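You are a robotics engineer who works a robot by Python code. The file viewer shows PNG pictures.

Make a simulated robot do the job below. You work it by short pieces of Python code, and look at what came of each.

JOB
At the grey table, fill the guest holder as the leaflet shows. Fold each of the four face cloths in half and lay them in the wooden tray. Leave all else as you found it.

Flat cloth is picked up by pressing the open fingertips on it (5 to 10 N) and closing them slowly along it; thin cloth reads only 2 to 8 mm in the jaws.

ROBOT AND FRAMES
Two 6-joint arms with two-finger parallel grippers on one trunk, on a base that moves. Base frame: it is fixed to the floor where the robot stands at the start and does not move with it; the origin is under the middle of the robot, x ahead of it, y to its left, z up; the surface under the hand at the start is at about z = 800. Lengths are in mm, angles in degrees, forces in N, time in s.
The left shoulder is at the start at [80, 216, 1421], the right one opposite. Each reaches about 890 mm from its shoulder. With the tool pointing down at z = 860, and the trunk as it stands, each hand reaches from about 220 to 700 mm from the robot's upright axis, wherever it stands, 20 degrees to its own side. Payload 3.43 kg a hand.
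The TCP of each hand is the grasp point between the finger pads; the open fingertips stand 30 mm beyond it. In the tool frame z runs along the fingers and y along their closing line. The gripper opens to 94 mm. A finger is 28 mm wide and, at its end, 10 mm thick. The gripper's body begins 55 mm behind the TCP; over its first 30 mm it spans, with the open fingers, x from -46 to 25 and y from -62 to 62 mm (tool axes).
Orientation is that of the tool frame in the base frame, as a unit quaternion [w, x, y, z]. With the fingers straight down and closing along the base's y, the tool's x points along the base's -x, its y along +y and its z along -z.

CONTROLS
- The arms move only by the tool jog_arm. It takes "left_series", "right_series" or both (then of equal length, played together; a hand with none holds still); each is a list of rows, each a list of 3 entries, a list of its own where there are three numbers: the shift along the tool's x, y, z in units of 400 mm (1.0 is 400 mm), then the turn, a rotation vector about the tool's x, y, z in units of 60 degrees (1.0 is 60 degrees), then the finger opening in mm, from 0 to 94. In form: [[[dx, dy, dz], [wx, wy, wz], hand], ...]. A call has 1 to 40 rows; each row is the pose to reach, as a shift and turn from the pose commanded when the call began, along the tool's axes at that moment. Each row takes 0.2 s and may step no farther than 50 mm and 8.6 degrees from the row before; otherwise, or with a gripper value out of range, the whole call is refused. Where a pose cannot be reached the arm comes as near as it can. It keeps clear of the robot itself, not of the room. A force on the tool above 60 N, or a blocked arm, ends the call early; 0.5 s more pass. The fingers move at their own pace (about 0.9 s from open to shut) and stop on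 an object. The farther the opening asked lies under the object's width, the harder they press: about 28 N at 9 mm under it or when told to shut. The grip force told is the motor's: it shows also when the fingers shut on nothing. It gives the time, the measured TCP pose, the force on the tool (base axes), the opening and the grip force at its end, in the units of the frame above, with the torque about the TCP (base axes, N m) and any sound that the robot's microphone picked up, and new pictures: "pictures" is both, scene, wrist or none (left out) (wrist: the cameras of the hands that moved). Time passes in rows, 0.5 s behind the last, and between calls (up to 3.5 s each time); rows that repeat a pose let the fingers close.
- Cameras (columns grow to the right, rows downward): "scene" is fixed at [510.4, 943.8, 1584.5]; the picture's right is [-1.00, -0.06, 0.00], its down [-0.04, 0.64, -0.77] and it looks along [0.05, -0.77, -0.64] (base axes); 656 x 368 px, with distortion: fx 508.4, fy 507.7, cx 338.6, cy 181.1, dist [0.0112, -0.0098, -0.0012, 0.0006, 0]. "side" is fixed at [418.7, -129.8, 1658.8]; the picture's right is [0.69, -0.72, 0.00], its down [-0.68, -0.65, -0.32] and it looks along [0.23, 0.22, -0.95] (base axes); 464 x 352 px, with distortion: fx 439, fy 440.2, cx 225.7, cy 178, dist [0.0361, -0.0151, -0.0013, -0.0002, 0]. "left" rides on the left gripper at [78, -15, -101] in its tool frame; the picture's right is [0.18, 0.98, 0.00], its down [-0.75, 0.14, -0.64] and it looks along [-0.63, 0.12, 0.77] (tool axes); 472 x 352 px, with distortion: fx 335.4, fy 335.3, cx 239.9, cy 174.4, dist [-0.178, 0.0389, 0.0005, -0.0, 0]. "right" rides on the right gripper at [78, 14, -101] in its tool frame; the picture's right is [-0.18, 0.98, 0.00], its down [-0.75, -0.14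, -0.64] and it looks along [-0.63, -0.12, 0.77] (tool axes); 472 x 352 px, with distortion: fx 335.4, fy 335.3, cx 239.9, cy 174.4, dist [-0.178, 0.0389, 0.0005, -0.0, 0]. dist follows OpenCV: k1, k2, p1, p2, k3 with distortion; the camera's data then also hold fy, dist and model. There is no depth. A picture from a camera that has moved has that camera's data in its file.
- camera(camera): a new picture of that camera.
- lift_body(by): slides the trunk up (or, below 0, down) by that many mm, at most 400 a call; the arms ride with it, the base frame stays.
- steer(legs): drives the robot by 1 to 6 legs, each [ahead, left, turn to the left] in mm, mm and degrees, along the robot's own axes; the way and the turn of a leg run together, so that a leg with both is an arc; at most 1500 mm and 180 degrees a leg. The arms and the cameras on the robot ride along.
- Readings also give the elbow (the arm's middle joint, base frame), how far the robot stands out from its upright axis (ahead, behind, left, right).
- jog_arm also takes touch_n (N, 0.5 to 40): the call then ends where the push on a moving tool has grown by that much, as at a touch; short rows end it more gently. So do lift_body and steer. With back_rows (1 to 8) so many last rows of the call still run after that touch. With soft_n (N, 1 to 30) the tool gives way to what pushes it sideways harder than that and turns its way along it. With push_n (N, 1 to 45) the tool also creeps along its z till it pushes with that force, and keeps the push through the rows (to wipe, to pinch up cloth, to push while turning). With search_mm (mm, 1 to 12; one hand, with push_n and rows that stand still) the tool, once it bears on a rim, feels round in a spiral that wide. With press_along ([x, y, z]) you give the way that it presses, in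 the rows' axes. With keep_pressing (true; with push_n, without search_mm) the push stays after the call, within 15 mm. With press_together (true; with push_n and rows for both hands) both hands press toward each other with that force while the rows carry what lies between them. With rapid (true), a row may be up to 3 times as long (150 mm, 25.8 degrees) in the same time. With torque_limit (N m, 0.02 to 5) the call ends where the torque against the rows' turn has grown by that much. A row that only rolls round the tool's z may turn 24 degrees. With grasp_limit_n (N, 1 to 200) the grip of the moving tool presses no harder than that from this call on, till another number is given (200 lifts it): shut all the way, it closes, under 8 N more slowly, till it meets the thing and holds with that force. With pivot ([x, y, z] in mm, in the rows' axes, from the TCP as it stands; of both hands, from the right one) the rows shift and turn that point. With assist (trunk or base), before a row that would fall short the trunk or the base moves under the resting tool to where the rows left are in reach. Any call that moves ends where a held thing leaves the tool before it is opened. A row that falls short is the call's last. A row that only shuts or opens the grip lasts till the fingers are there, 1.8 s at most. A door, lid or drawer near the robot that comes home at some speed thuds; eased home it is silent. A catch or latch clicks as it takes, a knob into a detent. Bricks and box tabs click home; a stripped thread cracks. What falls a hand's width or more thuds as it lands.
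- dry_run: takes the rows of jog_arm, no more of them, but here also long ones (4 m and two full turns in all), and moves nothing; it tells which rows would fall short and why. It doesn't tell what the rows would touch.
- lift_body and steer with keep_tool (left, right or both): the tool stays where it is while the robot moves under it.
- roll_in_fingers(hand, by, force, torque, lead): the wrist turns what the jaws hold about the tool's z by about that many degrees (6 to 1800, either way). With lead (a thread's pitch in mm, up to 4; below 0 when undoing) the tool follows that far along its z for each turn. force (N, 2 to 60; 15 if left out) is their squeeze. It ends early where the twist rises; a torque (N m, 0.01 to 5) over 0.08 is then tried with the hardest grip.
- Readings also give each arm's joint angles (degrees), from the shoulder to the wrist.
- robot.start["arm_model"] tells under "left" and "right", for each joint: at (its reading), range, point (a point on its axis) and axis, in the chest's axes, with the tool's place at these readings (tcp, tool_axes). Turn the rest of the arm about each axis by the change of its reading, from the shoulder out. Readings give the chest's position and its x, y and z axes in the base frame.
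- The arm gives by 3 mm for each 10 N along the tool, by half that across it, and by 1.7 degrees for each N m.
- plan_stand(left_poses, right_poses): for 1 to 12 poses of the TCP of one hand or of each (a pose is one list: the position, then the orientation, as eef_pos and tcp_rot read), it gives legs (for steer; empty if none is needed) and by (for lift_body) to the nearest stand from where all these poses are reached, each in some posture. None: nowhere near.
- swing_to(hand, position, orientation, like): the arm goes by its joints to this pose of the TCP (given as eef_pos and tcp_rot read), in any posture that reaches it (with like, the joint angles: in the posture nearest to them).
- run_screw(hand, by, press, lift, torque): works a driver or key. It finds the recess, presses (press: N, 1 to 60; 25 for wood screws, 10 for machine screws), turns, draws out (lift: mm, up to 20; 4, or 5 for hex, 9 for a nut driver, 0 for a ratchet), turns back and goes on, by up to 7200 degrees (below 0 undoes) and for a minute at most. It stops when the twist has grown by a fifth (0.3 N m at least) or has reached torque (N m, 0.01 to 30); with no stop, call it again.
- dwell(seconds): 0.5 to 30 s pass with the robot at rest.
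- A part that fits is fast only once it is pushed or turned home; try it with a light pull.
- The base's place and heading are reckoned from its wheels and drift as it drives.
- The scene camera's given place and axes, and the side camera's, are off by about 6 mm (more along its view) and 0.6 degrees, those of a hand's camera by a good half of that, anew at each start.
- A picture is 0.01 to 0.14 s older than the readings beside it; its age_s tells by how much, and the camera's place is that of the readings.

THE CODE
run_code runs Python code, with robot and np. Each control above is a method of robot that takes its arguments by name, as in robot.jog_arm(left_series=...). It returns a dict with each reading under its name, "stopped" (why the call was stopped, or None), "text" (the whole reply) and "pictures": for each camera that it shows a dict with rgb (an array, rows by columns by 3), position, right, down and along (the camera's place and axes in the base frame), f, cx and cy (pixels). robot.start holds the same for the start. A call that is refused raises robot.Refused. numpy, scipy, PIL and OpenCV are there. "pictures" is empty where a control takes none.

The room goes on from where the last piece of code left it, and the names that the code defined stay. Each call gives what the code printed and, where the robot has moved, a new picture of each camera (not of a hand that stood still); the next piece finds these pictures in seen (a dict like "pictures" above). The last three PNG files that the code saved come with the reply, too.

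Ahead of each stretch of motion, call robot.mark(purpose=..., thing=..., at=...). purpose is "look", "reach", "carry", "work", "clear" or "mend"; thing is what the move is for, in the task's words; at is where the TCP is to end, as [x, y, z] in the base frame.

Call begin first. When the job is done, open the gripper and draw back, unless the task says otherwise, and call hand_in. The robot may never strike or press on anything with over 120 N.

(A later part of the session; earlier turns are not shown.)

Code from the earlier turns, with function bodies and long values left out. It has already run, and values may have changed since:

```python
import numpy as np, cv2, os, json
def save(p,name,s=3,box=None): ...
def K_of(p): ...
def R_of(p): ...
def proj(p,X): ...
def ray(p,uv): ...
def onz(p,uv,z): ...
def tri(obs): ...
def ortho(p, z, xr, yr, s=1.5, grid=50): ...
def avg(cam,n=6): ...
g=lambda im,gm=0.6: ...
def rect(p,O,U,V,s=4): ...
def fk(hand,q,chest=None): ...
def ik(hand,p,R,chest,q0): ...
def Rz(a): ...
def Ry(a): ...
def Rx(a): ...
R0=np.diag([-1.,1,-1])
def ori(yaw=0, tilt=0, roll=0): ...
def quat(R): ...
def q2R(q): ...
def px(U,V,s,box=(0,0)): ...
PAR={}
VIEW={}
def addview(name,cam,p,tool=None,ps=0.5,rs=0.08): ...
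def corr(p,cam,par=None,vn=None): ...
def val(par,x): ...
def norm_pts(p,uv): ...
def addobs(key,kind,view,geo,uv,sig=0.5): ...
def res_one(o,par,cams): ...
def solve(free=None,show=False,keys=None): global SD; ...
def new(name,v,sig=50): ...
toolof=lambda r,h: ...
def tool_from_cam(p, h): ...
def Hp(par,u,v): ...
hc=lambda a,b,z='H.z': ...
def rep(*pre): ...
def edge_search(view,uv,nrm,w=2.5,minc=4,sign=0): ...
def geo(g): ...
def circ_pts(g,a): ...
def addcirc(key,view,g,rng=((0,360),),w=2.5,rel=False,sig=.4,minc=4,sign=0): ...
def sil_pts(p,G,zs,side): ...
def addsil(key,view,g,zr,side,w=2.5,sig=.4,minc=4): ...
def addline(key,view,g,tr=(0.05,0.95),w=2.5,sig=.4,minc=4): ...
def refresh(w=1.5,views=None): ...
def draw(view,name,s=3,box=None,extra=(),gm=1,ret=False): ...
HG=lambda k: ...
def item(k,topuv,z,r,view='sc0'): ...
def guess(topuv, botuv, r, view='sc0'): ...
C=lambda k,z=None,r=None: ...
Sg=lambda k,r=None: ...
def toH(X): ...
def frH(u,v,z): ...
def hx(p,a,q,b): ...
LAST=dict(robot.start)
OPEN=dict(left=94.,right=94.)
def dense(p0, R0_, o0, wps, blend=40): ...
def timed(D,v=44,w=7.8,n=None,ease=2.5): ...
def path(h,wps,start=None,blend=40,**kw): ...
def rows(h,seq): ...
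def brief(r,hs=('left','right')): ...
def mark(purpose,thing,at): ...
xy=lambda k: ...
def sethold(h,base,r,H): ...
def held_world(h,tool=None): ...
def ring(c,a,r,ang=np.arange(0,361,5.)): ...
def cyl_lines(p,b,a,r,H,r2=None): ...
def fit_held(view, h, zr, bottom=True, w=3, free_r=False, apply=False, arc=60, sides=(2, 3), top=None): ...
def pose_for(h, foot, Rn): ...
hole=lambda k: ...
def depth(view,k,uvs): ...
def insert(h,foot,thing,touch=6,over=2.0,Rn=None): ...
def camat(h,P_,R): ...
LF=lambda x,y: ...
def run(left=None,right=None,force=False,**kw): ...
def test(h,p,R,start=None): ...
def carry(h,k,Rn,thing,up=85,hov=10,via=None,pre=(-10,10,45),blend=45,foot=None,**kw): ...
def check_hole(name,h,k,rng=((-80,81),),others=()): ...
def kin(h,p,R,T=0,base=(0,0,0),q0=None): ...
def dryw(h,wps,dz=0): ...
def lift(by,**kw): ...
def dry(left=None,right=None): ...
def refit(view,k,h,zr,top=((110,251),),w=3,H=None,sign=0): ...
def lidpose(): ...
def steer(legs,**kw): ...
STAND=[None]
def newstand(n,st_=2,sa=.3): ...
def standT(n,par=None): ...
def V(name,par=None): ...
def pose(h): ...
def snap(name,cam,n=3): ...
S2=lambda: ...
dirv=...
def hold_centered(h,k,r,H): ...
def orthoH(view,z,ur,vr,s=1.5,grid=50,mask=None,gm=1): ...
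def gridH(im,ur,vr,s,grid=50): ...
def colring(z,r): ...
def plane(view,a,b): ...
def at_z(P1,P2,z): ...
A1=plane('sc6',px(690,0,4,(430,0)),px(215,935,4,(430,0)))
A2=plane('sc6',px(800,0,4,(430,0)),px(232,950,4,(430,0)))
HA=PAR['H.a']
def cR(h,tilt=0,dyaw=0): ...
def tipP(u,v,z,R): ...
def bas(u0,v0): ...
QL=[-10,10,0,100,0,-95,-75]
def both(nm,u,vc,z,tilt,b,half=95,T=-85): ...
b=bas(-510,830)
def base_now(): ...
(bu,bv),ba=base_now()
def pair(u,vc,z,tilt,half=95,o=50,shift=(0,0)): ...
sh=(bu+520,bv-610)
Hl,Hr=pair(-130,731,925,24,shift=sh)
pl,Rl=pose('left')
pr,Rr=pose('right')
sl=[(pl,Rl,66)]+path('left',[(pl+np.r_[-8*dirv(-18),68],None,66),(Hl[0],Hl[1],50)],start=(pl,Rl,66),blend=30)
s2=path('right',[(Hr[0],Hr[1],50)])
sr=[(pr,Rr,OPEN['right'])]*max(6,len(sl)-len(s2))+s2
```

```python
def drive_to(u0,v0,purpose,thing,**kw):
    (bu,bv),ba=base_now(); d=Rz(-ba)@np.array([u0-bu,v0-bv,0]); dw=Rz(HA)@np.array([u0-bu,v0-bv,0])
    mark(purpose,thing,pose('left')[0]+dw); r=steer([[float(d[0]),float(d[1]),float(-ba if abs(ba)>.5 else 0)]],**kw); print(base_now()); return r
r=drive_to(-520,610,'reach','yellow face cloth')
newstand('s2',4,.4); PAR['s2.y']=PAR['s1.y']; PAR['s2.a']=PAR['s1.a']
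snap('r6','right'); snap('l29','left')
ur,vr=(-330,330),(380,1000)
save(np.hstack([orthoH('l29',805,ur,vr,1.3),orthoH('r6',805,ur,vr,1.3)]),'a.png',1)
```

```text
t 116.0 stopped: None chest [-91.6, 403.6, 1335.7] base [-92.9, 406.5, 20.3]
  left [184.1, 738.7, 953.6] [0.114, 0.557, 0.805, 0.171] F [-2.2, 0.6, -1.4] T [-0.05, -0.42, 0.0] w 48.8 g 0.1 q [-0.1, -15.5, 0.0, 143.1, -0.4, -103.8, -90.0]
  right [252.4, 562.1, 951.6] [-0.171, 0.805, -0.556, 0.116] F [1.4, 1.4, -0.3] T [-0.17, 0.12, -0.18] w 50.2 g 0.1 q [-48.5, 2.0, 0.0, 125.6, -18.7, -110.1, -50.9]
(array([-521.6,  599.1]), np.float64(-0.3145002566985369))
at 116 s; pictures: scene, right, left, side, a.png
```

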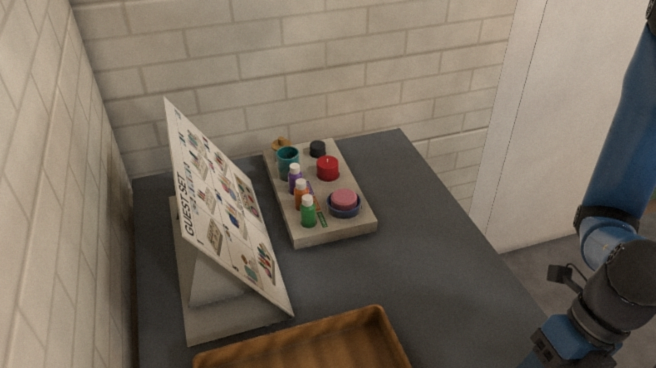

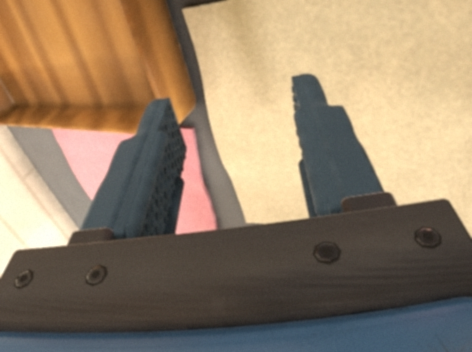

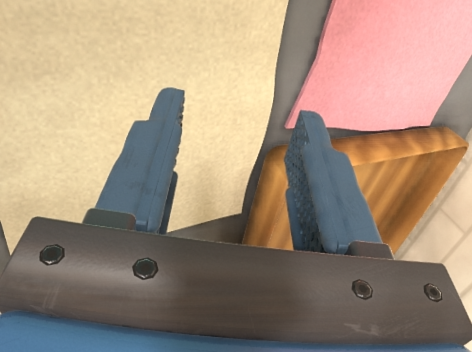

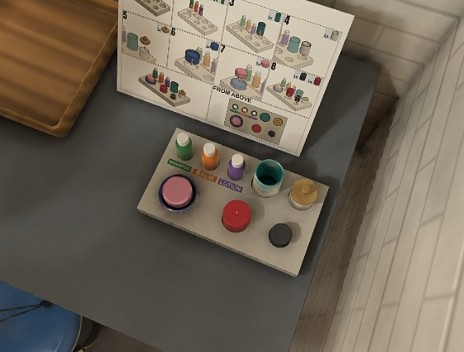

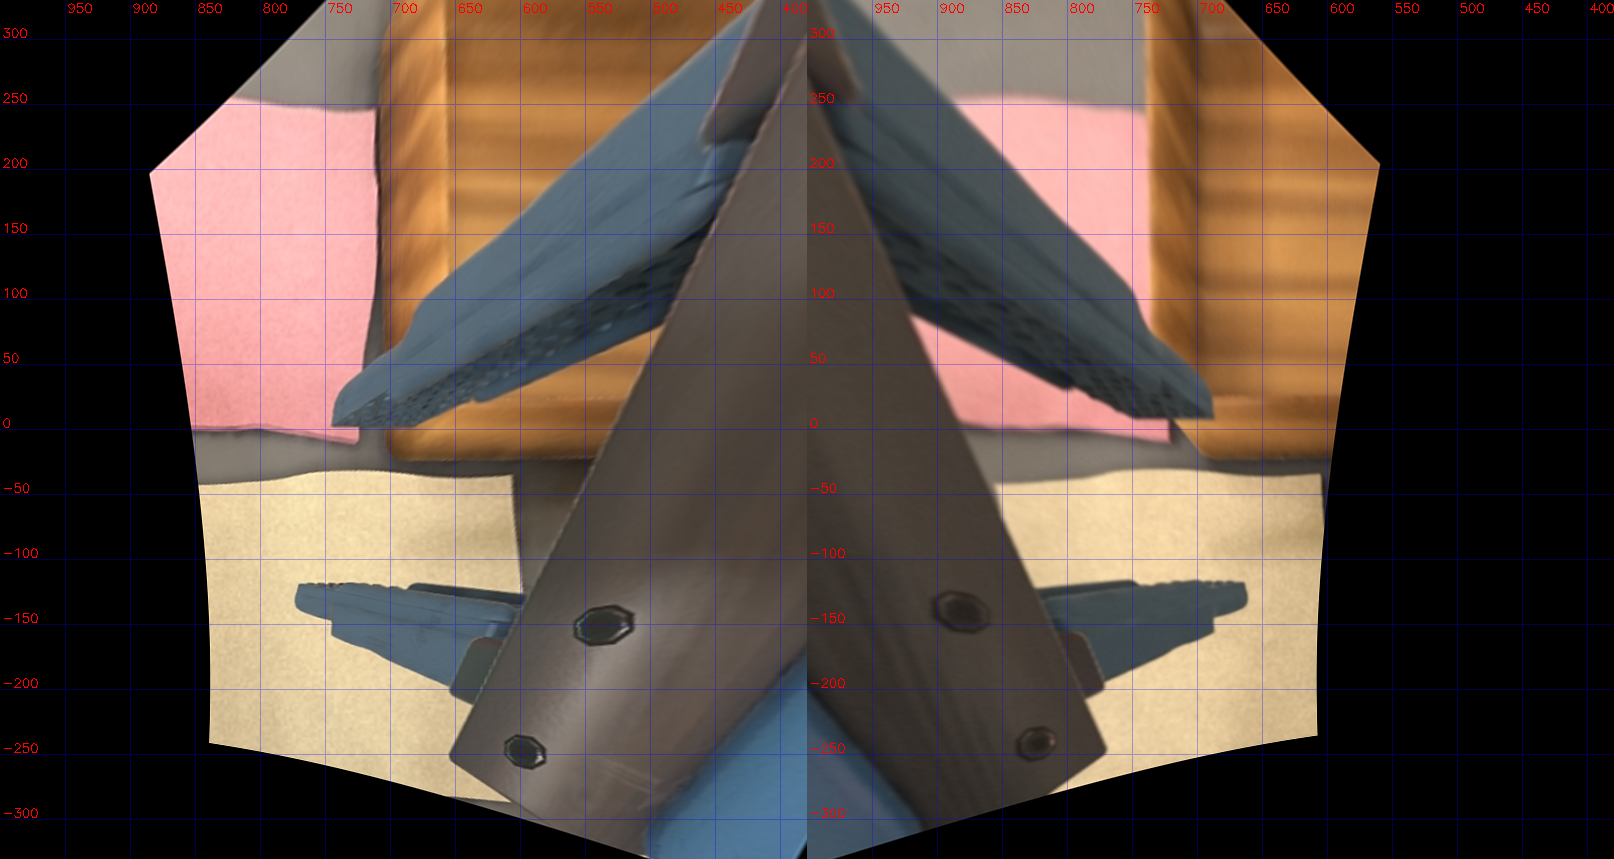

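```python
c_old=np.mean([toH(onz(V(v),uv,805)) for v,uv in (('l8',px(583,318,2.5)),('l20',px(838,722,3)),('l25',px(893,717,3)))],0)
c_new=np.mean([toH(onz(V(v),uv,805)) for v,uv in (('l29',(243,212)),('r6',(183,9)))],0); print(c_old,c_new)
def shift_stand(duv):
    d=Rz(HA)@np.r_[duv,0]; PAR[STAND[0]+'.x']+=d[0]; PAR[STAND[0]+'.y']+=d[1]
shift_stand(c_old-c_new); print(base_now())
def go2(W,start=None,n=None,blend=30,**kw):
    # W: list of [left(p,R,o), right(p,R,o)]; both hands keep in step
    D=[dense(*(start[i] if start else pose(h)+(OPEN[h],)),[w[i] for w in W],blend) for i,h in enumerate(('left','right'))]
    N=max(len(timed(d,**kw)) for d in D); N=max(N,n or 0)
    return [timed(d,n=N,**kw) for d in D]
sl,sr=go2([pair(-157,733,862,7)],v=30)
mark('reach','yellow face cloth',sl[-1][0]); r=run(sl,sr)
snap('r7','right'); snap('l30','left')
ur,vr=(-330,20),(560,900)
save(np.hstack([orthoH('l30',805,ur,vr,2.4,25),orthoH('r7',805,ur,vr,2.4,25)]),'a.png',1)
```

```text
[-33.86666667 611.73333333] [-34.1 606.4]
(array([-522.1,  604.5]), np.float64(-0.3145002566985369))
t 117.5 stopped: None chest [-92.1, 405.9, 1335.7] base [-92.9, 406.7, 20.3]
  left [166.3, 742.8, 891.7] [0.035, 0.568, 0.821, 0.049] F [-1.1, -2.0, 0.6] T [0.31, -0.27, 0.09] w 48.8 g 0.0 q [2.2, -12.1, 0.0, 131.1, 0.4, -112.2, -91.9]
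  right [233.8, 564.8, 891.5] [-0.05, 0.821, -0.567, 0.035] F [0.0, 0.7, 0.4] T [-0.17, -0.05, -0.08] w 50.2 g 0.1 q [-44.4, 3.8, 0.0, 114.6, -5.4, -113.3, -48.1]
   ["left joints allow a turn about the tool's z of: [80.0, -260.0]", "right joints allow a turn about the tool's z of: [220.0, -120.0]"]
  err left [-0.4  1.7 -0.1] [-0.13  0.05 -0.21] rows 5
  err right [-0.5  1.2 -0.3] [-0.04 -0.02 -0.11] rows 5
at 117 s; pictures: scene, right, left, side, a.png
```

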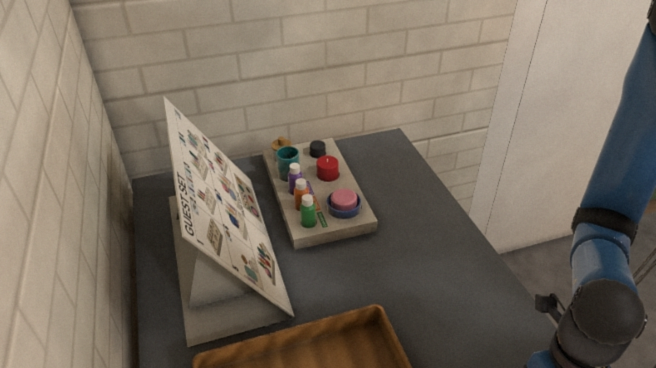

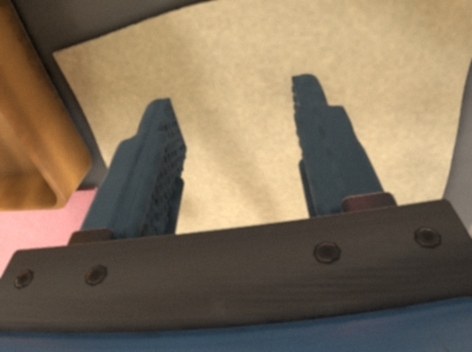

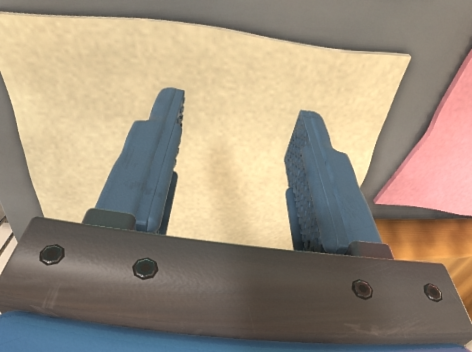

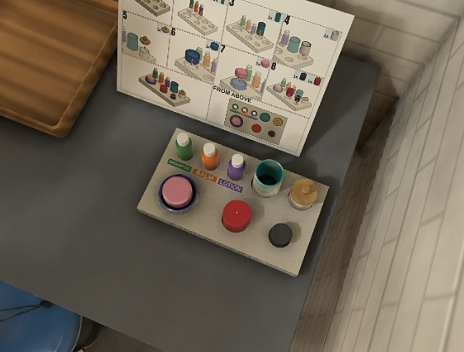

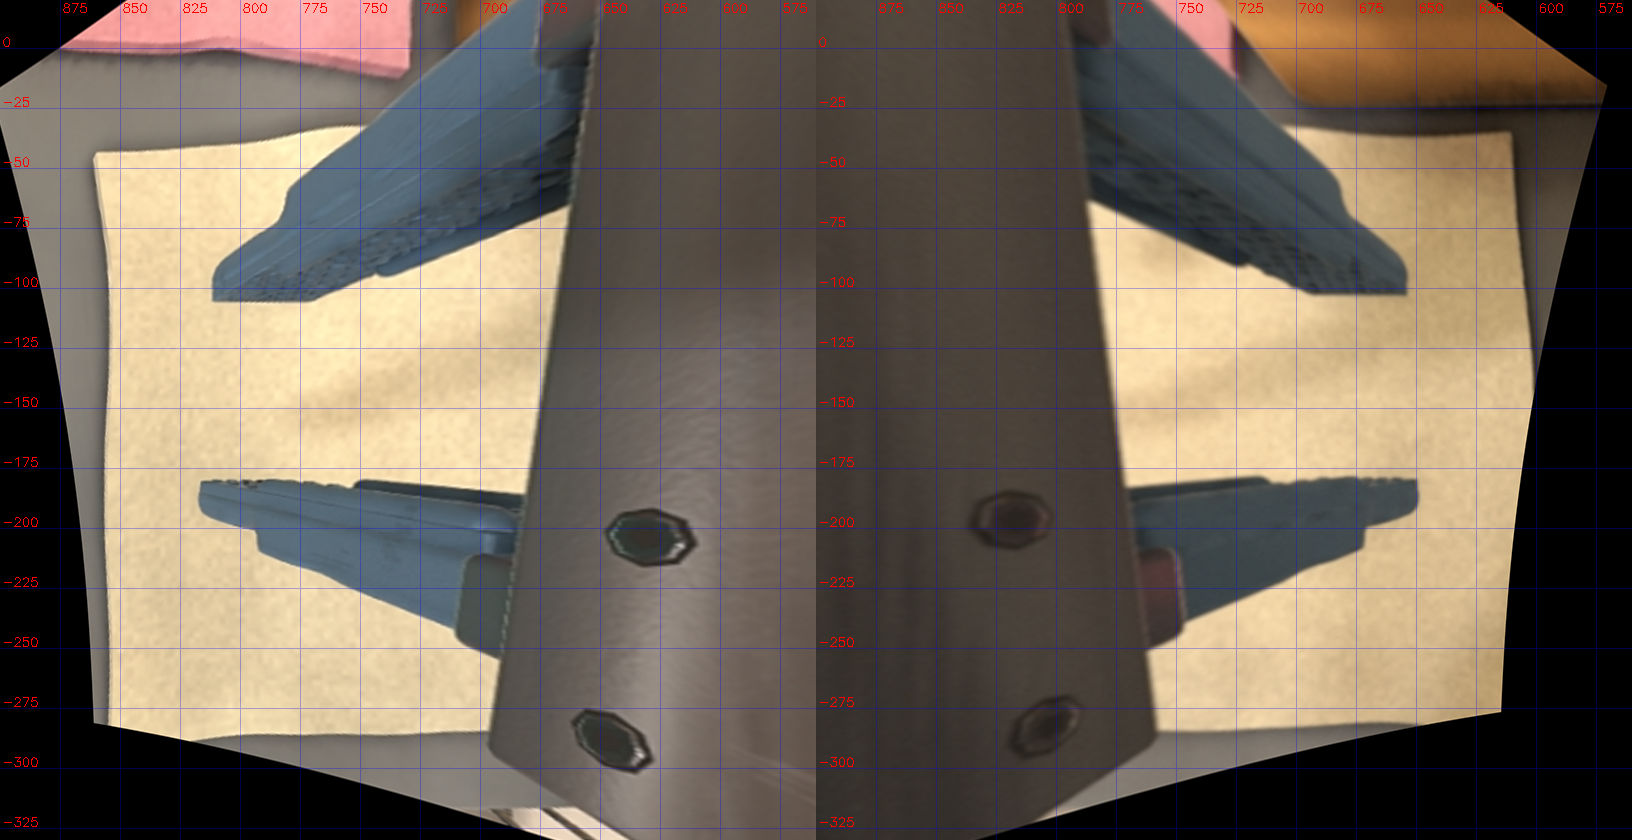

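```python
def pair2(L,Rr,z,tilt,o=50,du=0):
    dy=np.degrees(np.arctan2(Rr[0]-L[0],L[1]-Rr[1]))
    return [(tipP(q[0]+du,q[1],z,cR(h,tilt,dy)),cR(h,tilt,dy),o) for h,q in (('left',L),('right',Rr))]
def pinch(L,Rr,thing,z=808.5,o=50,F=7):
    W=pair2(L,Rr,z,0,o); W0=pair2(L,Rr,z+18,0,o)
    sl,sr=go2([W0,W],v=22,blend=10)
    mark('reach',thing,W[0][0]); run(sl,sr)
    os_=[o]*5+list(range(o-6,3,-6))+[0,0]
    S=[[pose(h)+(x,) for x in os_] for h in ('left','right')]
    mark('work',thing,W[0][0]-[0,0,4]); r=run(*S,push_n=F)
    for h in ('left','right'): p,R=pose(h); t=p+30*R[:,2]; print(h,'tip',toH(t),round(t[2],1))
    return r
YL,YR=(-165.5,824),(-160,632)
r=pinch(YL,YR,'yellow face cloth')
snap('r8','right'); snap('l31','left'); save(np.hstack([VIEW['l31']['p']['rgb'],VIEW['r8']['p']['rgb']]),'a.png',1.8)
```

```text
t 118.9 stopped: None chest [-91.9, 405.8, 1335.7] base [-93.0, 406.7, 20.3]
  left [163.5, 735.7, 837.9] [0.001, 0.556, 0.831, 0.003] F [0.5, -1.3, 0.0] T [0.23, 0.07, 0.16] w 48.8 g 0.0 q [0.7, -11.8, 0.0, 121.1, -0.1, -108.9, -88.9]
  right [237.1, 558.4, 838.4] [-0.001, 0.831, -0.556, 0.001] F [-0.6, 1.6, 0.2] T [-0.21, -0.19, 0.01] w 50.2 g 0.1 q [-40.8, 3.5, 0.0, 105.3, -0.1, -108.7, -51.1]
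   ["left joints allow a turn about the tool's z of: [80.0, -260.0]", "right joints allow a turn about the tool's z of: [220.0, -120.0]"]
  err left [-0.1  0.1 -0.6] [ 0.22 -0.29 -0.06] rows 5
  err right [ 0.1  0.2 -0.1] [ 0.03 -0.16 -0.06] rows 5
t 122.4 stopped: None chest [-93.2, 405.0, 1335.7] base [-93.0, 406.7, 20.3]
  left [163.4, 735.3, 833.8] [0.001, 0.556, 0.831, 0.002] F [-0.7, -1.7, 6.3] T [0.32, -0.1, 0.09] w 4.8 g 27.8 q [0.7, -11.8, 0.0, 120.2, 0.0, -108.1, -88.9]
  right [236.2, 558.4, 834.3] [-0.002, 0.831, -0.556, 0.0] F [-2.6, -0.1, 5.7] T [-0.03, -0.01, -0.07] w 5.1 g 19.3 q [-40.8, 3.4, 0.0, 104.6, 0.1, -107.8, -51.0]
   ["left joints allow a turn about the tool's z of: [80.0, -260.0]", "right joints allow a turn about the tool's z of: [220.0, -120.0]"]
  err left [-0.1 -0.4 -4.1] [-0.1   0.06 -0.  ] rows 14
  err right [-0.9  0.  -4.1] [0.16 0.03 0.  ] rows 14
left tip [-165.6  823.7] 803.8
right tip [-160.6  632.6] 804.3
at 122 s; pictures: scene, right, left, side, a.png
```

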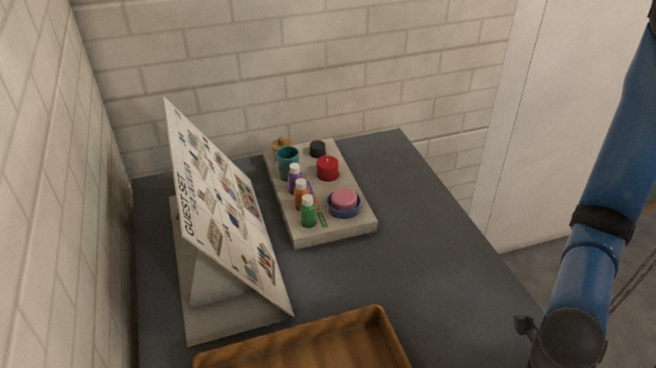

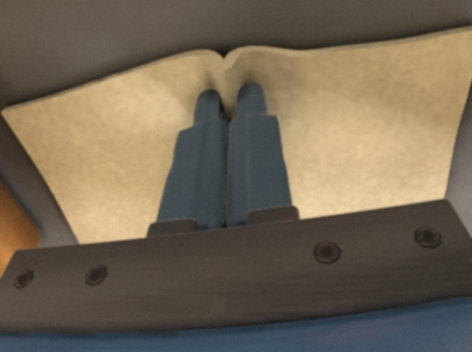

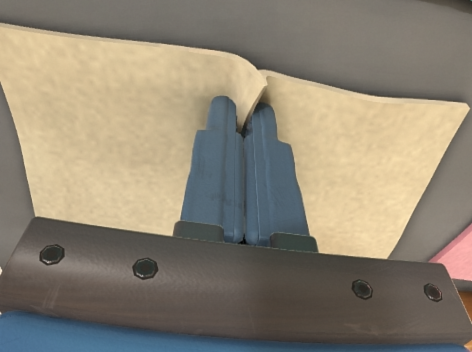

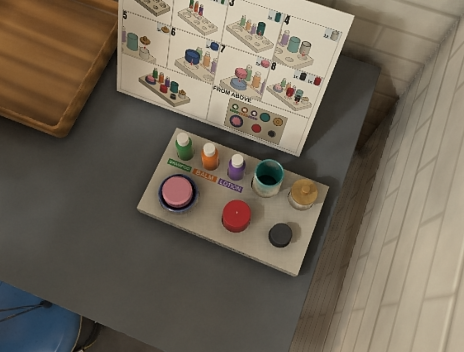

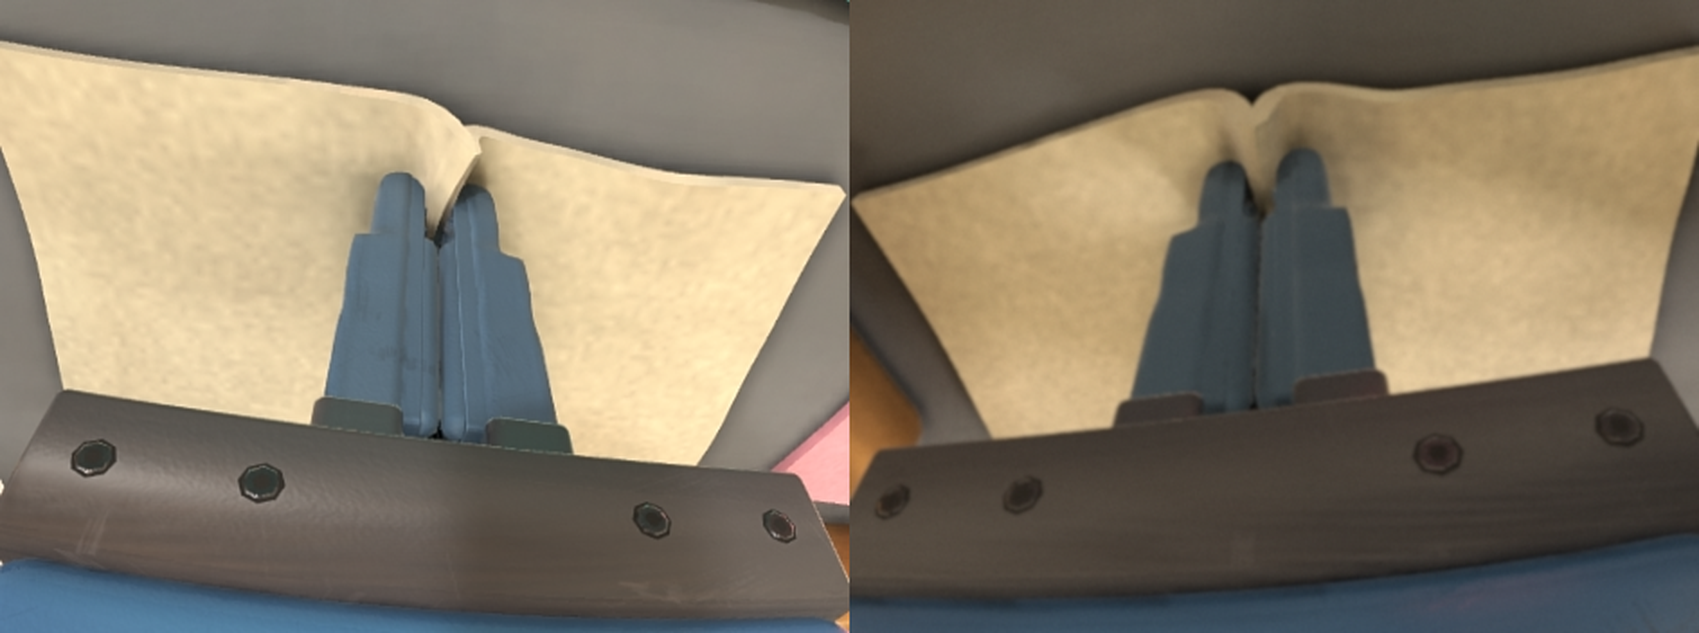

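```python
ur,vr=(-300,-20),(570,890)
save(np.hstack([orthoH('l31',805,ur,vr,2.4,25),orthoH('r8',805,ur,vr,2.4,25)]),'a.png',1)
def pairc(u,vc,z,tilt,half,o=0,dy=0):
    e=np.array([-np.sin(np.radians(dy)),np.cos(np.radians(dy))])
    return [(tipP(u+s*half*e[0],vc+s*half*e[1],z,cR(h,tilt,dy)),cR(h,tilt,dy),o) for h,s in (('left',1),('right',-1))]
def tips():
    T_=[pose(h)[0]+30*pose(h)[1][:,2] for h in ('left','right')]; a,b=toH(T_[0]),toH(T_[1])
    return (a+b)/2,np.linalg.norm(a-b)/2,np.degrees(np.arctan2(b[0]-a[0],a[1]-b[1])),[round(t[2],1) for t in T_]
(uc,vc),half,dy,zz=tips(); print(uc,vc,half,dy,zz)
W=[pairc(uc+3,vc,858,9,half,0,dy),pairc(uc+32,vc,922,22,half,0,dy/2),pairc(uc+80,vc-10,975,32,half)]
sl,sr=go2(W,v=24,w=6)
print(len(sl),dry(sl,sr))
```

```text
-163.1 728.1500000000001 95.58269979447118 1.4987627036498776 [np.float64(803.8), np.float64(804.3)]
10 every row is in reach
at 122 s; pictures: scene, side, a.png
```

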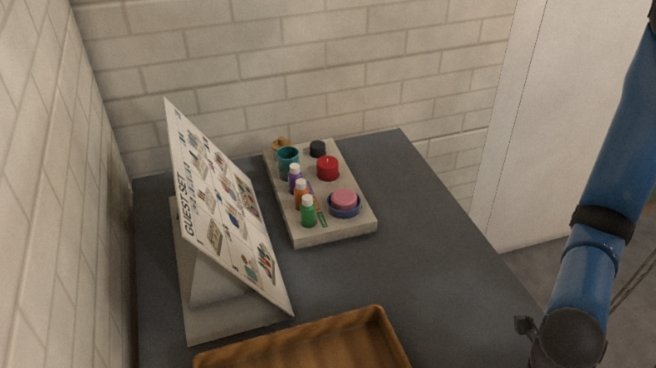

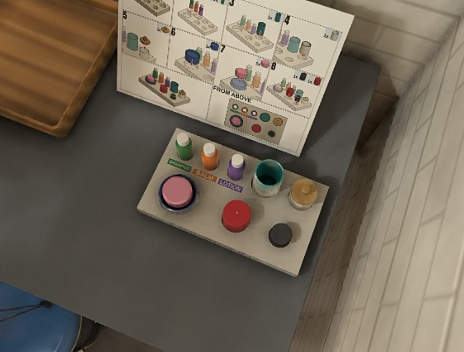

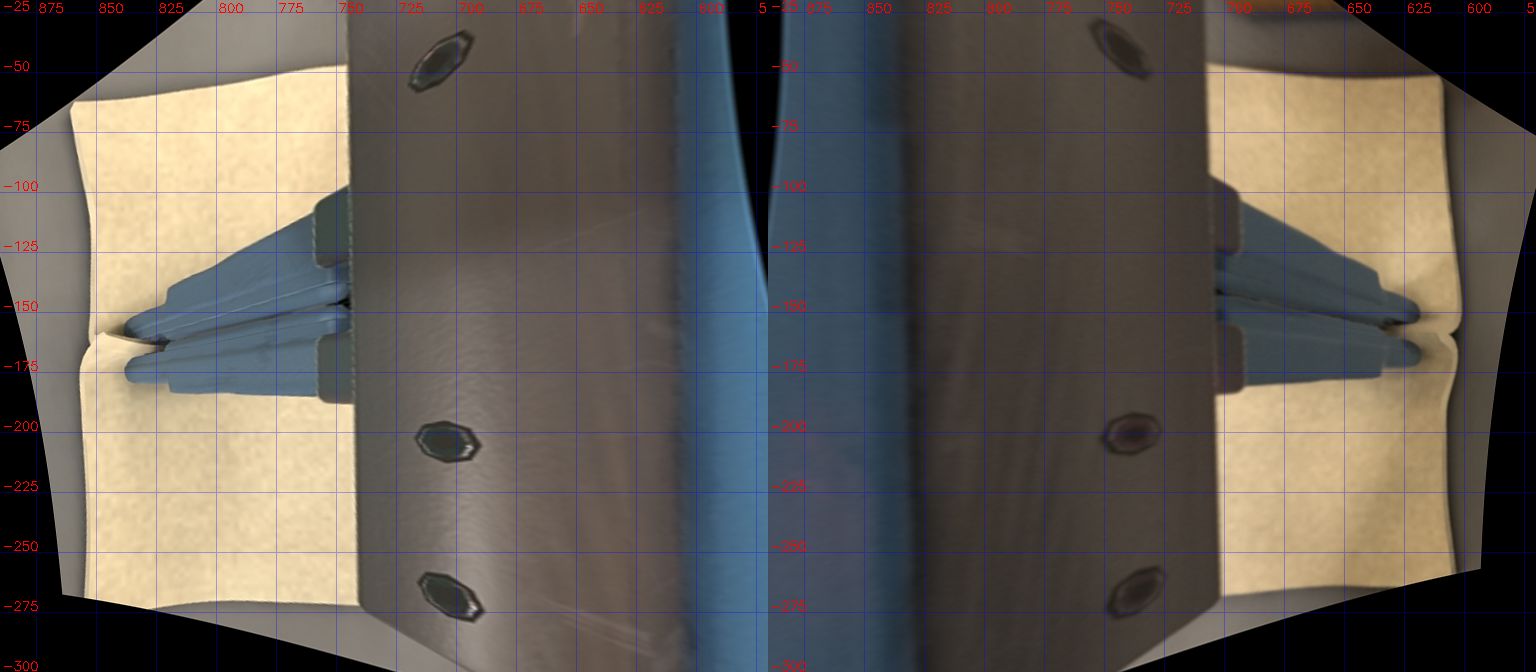

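```python
W=[pairc(uc+3,vc,858,9,half,0,dy),pairc(uc+32,vc,922,22,half,0,dy/2),pairc(uc+80,vc-10,975,32,half),pairc(60,600,975,30,half),pairc(235,547,955,30,half)]
sl,sr=go2(W,v=26,w=6,blend=40)
mark('carry','yellow face cloth',sl[-1][0]); r=run(sl,sr)
snap('r9','right'); snap('l32','left'); snap('sc8','scene',4); snap('sd8','side',4)
save(np.hstack([VIEW['l32']['p']['rgb'],VIEW['r9']['p']['rgb']]),'a.png',1.8)
```

```text
t 127.8 stopped: None chest [-91.8, 405.8, 1335.7] base [-93.0, 406.7, 20.3]
  left [588.9, 705.3, 976.6] [0.146, 0.548, 0.796, 0.213] F [-0.4, -3.1, 0.6] T [0.17, 0.08, 0.17] w 4.4 g 28.0 q [-17.3, 42.7, 0.0, 64.8, -8.9, -78.9, -72.9]
  right [657.8, 525.9, 977.4] [-0.212, 0.796, -0.548, 0.147] F [0.4, 2.3, 0.9] T [-0.6, 0.09, -0.13] w 4.6 g 18.2 q [-6.6, 38.8, 0.0, 72.1, -3.2, -81.2, -84.2]
   ["left joints allow a turn about the tool's z of: [100.0, -240.0]", "right joints allow a turn about the tool's z of: [250.0, -80.0]"]
  err left [ 0.5  2.  -4.4] [0.03 0.09 0.08] rows 24
  err right [ 1.4  1.2 -3.6] [-0.13  0.07  0.03] rows 24
at 129 s; pictures: scene, right, left, side, a.png
```

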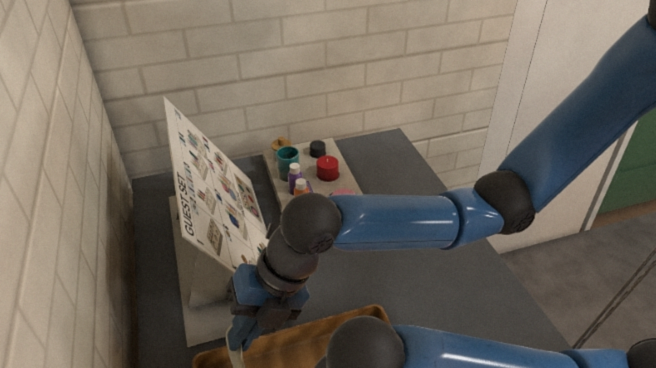

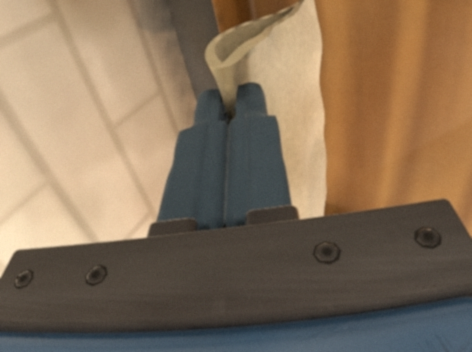

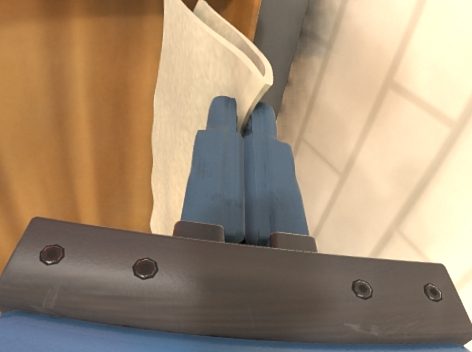

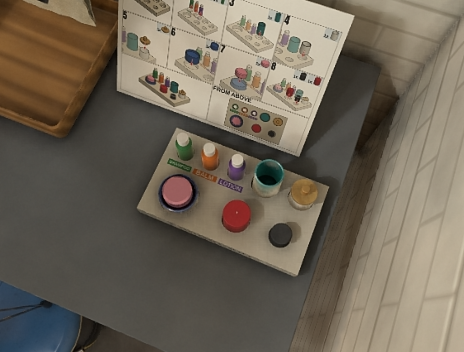

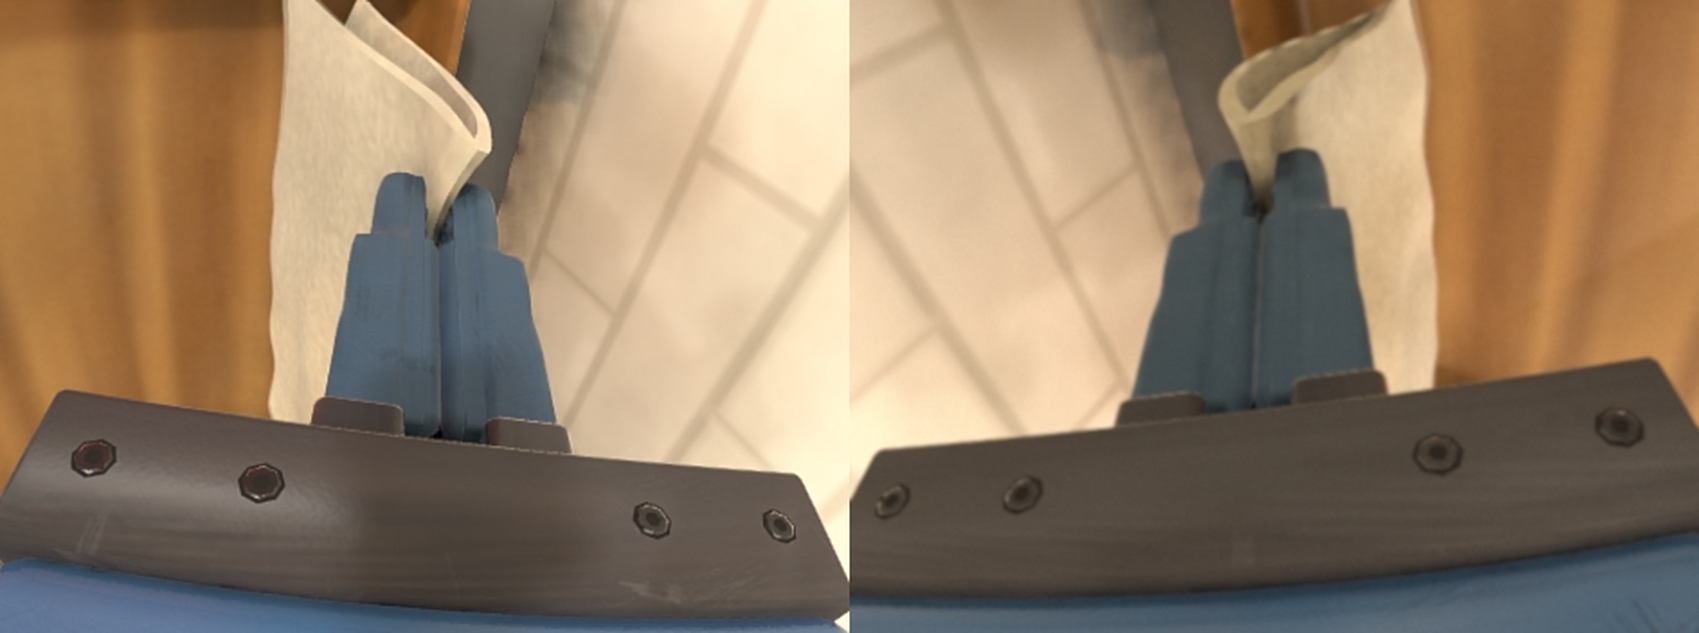

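```python
ur,vr=(-40,380),(360,740)
save(np.hstack([orthoH(v,847,ur,vr,1.5,25,gm=.8) for v in ('l32','r9','sc0')]),'a.png',1)
save(np.hstack([orthoH(v,808,ur,vr,1.5,25,gm=.8) for v in ('sd0','r6','sc0')]),'b.png',1)
save(g(VIEW['sd8']['p']['rgb'],.7),'c.png',8,(0,0,140,140))
print(tips())
```

```text
(array([236.45, 548.15]), np.float64(96.15032501245118), np.float64(0.14897465001764715), [np.float64(950.6), np.float64(951.4)])
at 129 s; pictures: a.png, b.png, c.png
```

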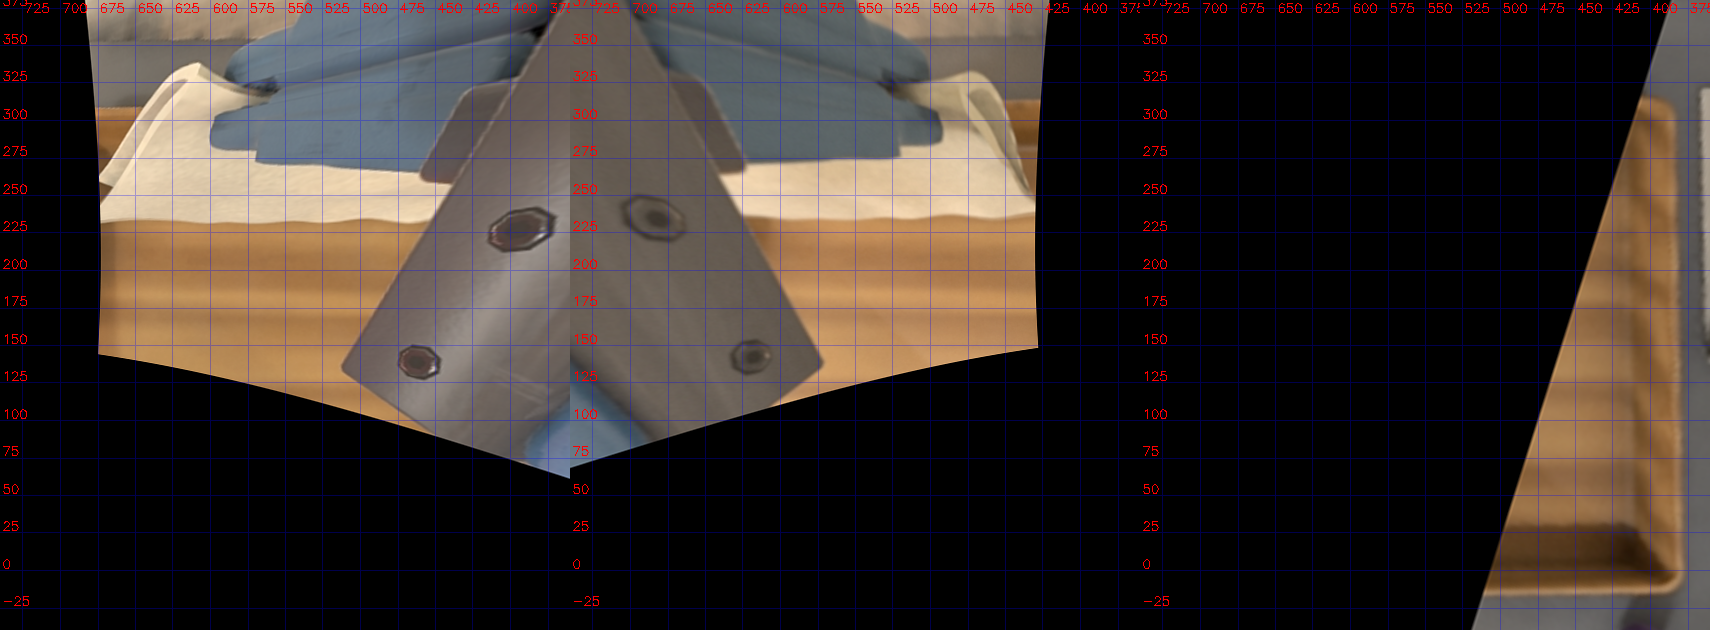

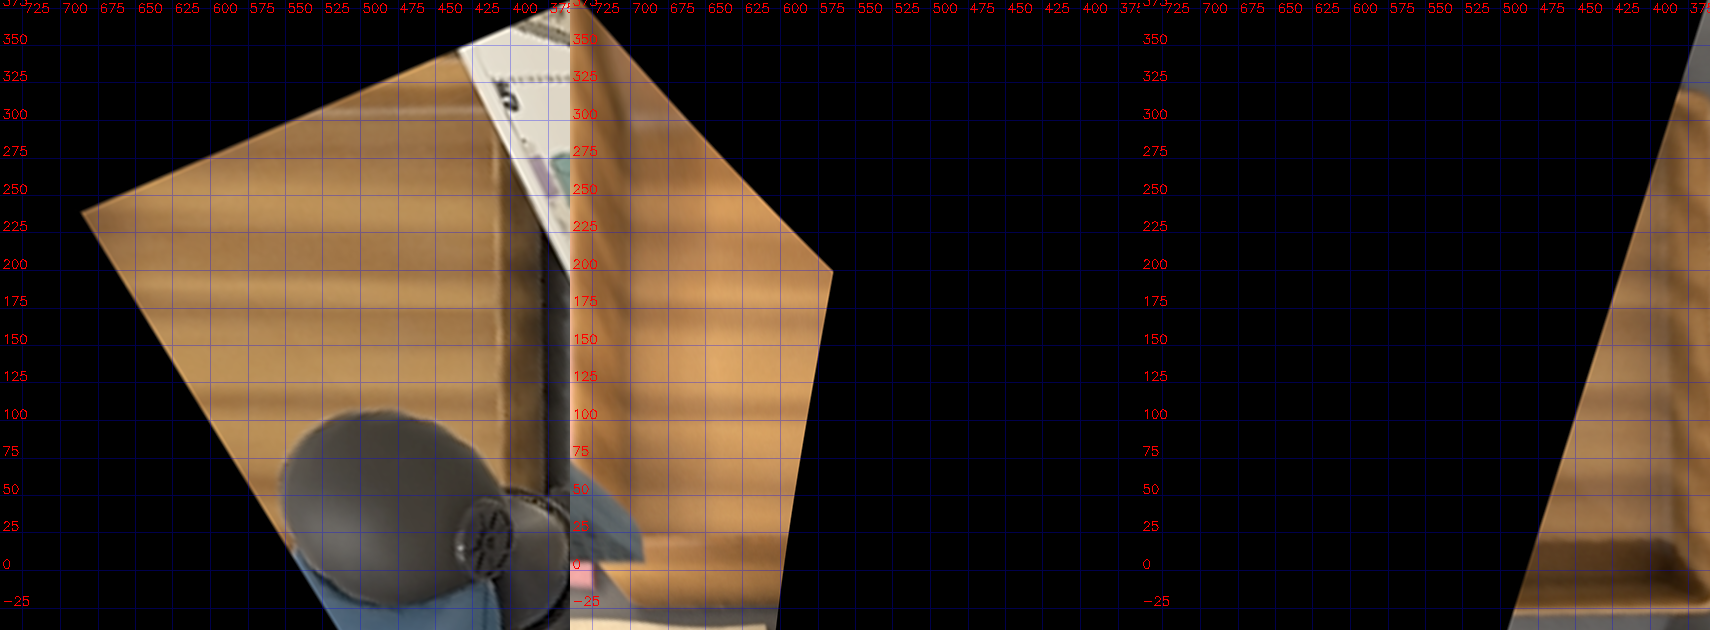

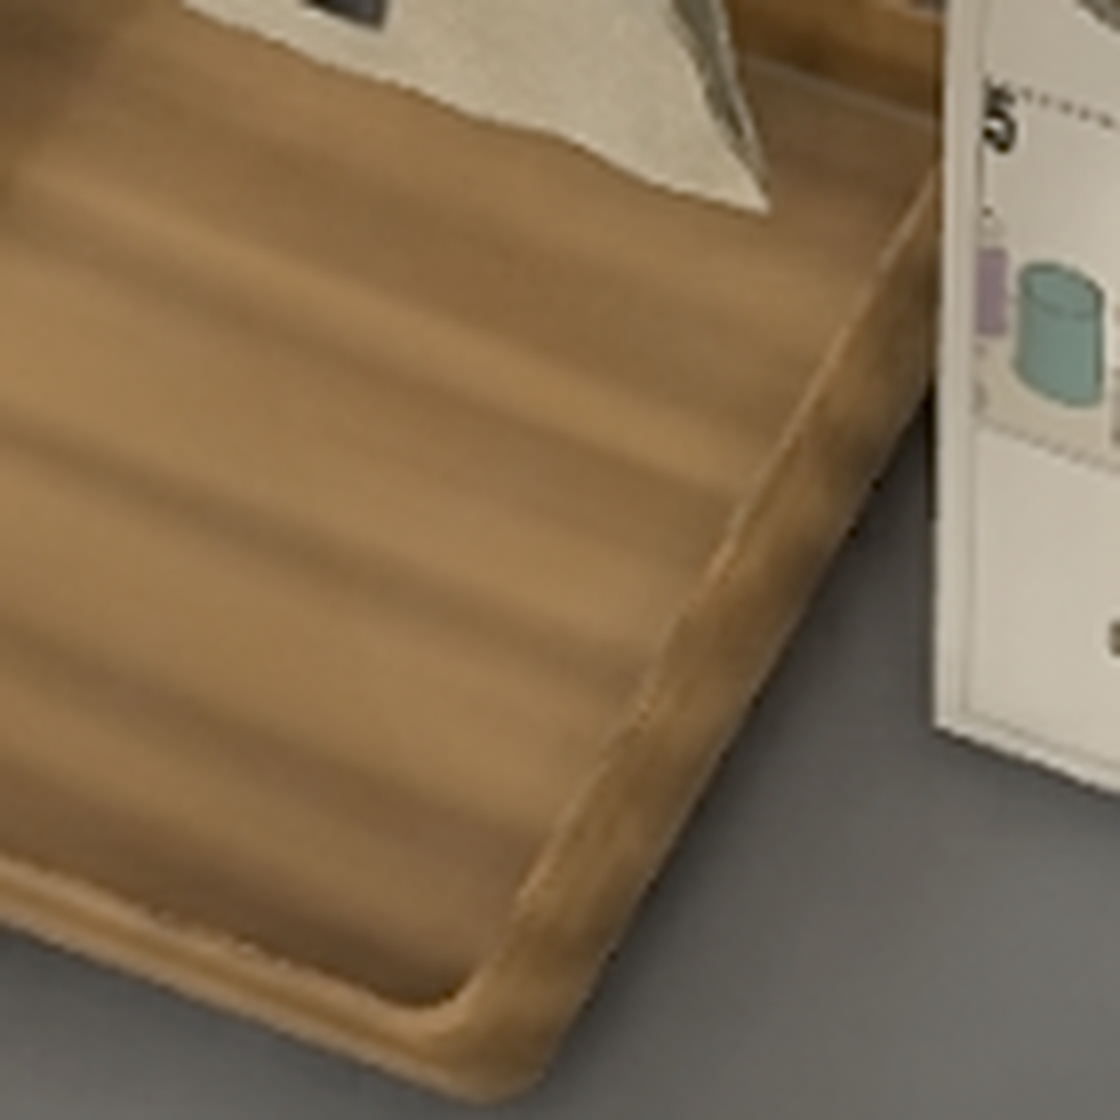

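```python
def lay_way(ue,zf,half,t0=33,t1=28,vc=547):
    # ue: where the fingertips end; zf: the surface it is laid on
    prof=[(101,116),(88,105),(62,81),(33,50),(11,24),(0,13)]
    return [pairc(ue+a,vc,zf+b,t0+(t1-t0)*i/5,half) for i,(a,b) in enumerate(prof)]
W=[pairc(272,547,945,33,half)]+lay_way(181,808,half)
sl,sr=go2(W,v=18,w=5,blend=12)
print(len(sl),dry(sl,sr))
mark('carry','yellow face cloth',sl[-1][0]); r=run(sl,sr)
print(tips())
snap('r10','right'); snap('l33','left'); snap('sd9','side',4)
save(np.hstack([VIEW['l33']['p']['rgb'],VIEW['r10']['p']['rgb']]),'a.png',1.8); save(g(VIEW['sd9']['p']['rgb'],.7),'c.png',6,(0,0,140,140))
```

```text
13 every row is in reach
t 131.9 stopped: None chest [-91.7, 405.8, 1335.7] base [-92.9, 406.7, 20.3]
  left [539.4, 683.9, 848.1] [0.137, 0.549, 0.801, 0.197] F [-0.7, -2.2, -0.3] T [0.25, -0.23, 0.17] w 4.4 g 27.7 q [-19.0, 32.1, 0.0, 61.3, -9.6, -67.2, -68.7]
  right [606.4, 505.5, 848.0] [-0.201, 0.799, -0.55, 0.139] F [1.4, 2.7, 0.2] T [-0.48, -0.17, -0.24] w 4.8 g 18.3 q [-7.1, 26.7, 0.0, 70.0, -3.4, -68.6, -82.9]
   ["left joints allow a turn about the tool's z of: [100.0, -240.0]", "right joints allow a turn about the tool's z of: [250.0, -90.0]"]
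  err left [ 0.6 -0.5  0.6] [-0.26  0.16  0.25] rows 13
  err right [-0.4 -0.3  0.5] [ 0.05 -0.28  0.05] rows 13
(array([180.95, 546.55]), np.float64(95.25064304244877), np.float64(-0.21053472519079042), [np.float64(821.6), np.float64(821.6)])
at 132 s; pictures: scene, right, left, side, a.png, c.png
```

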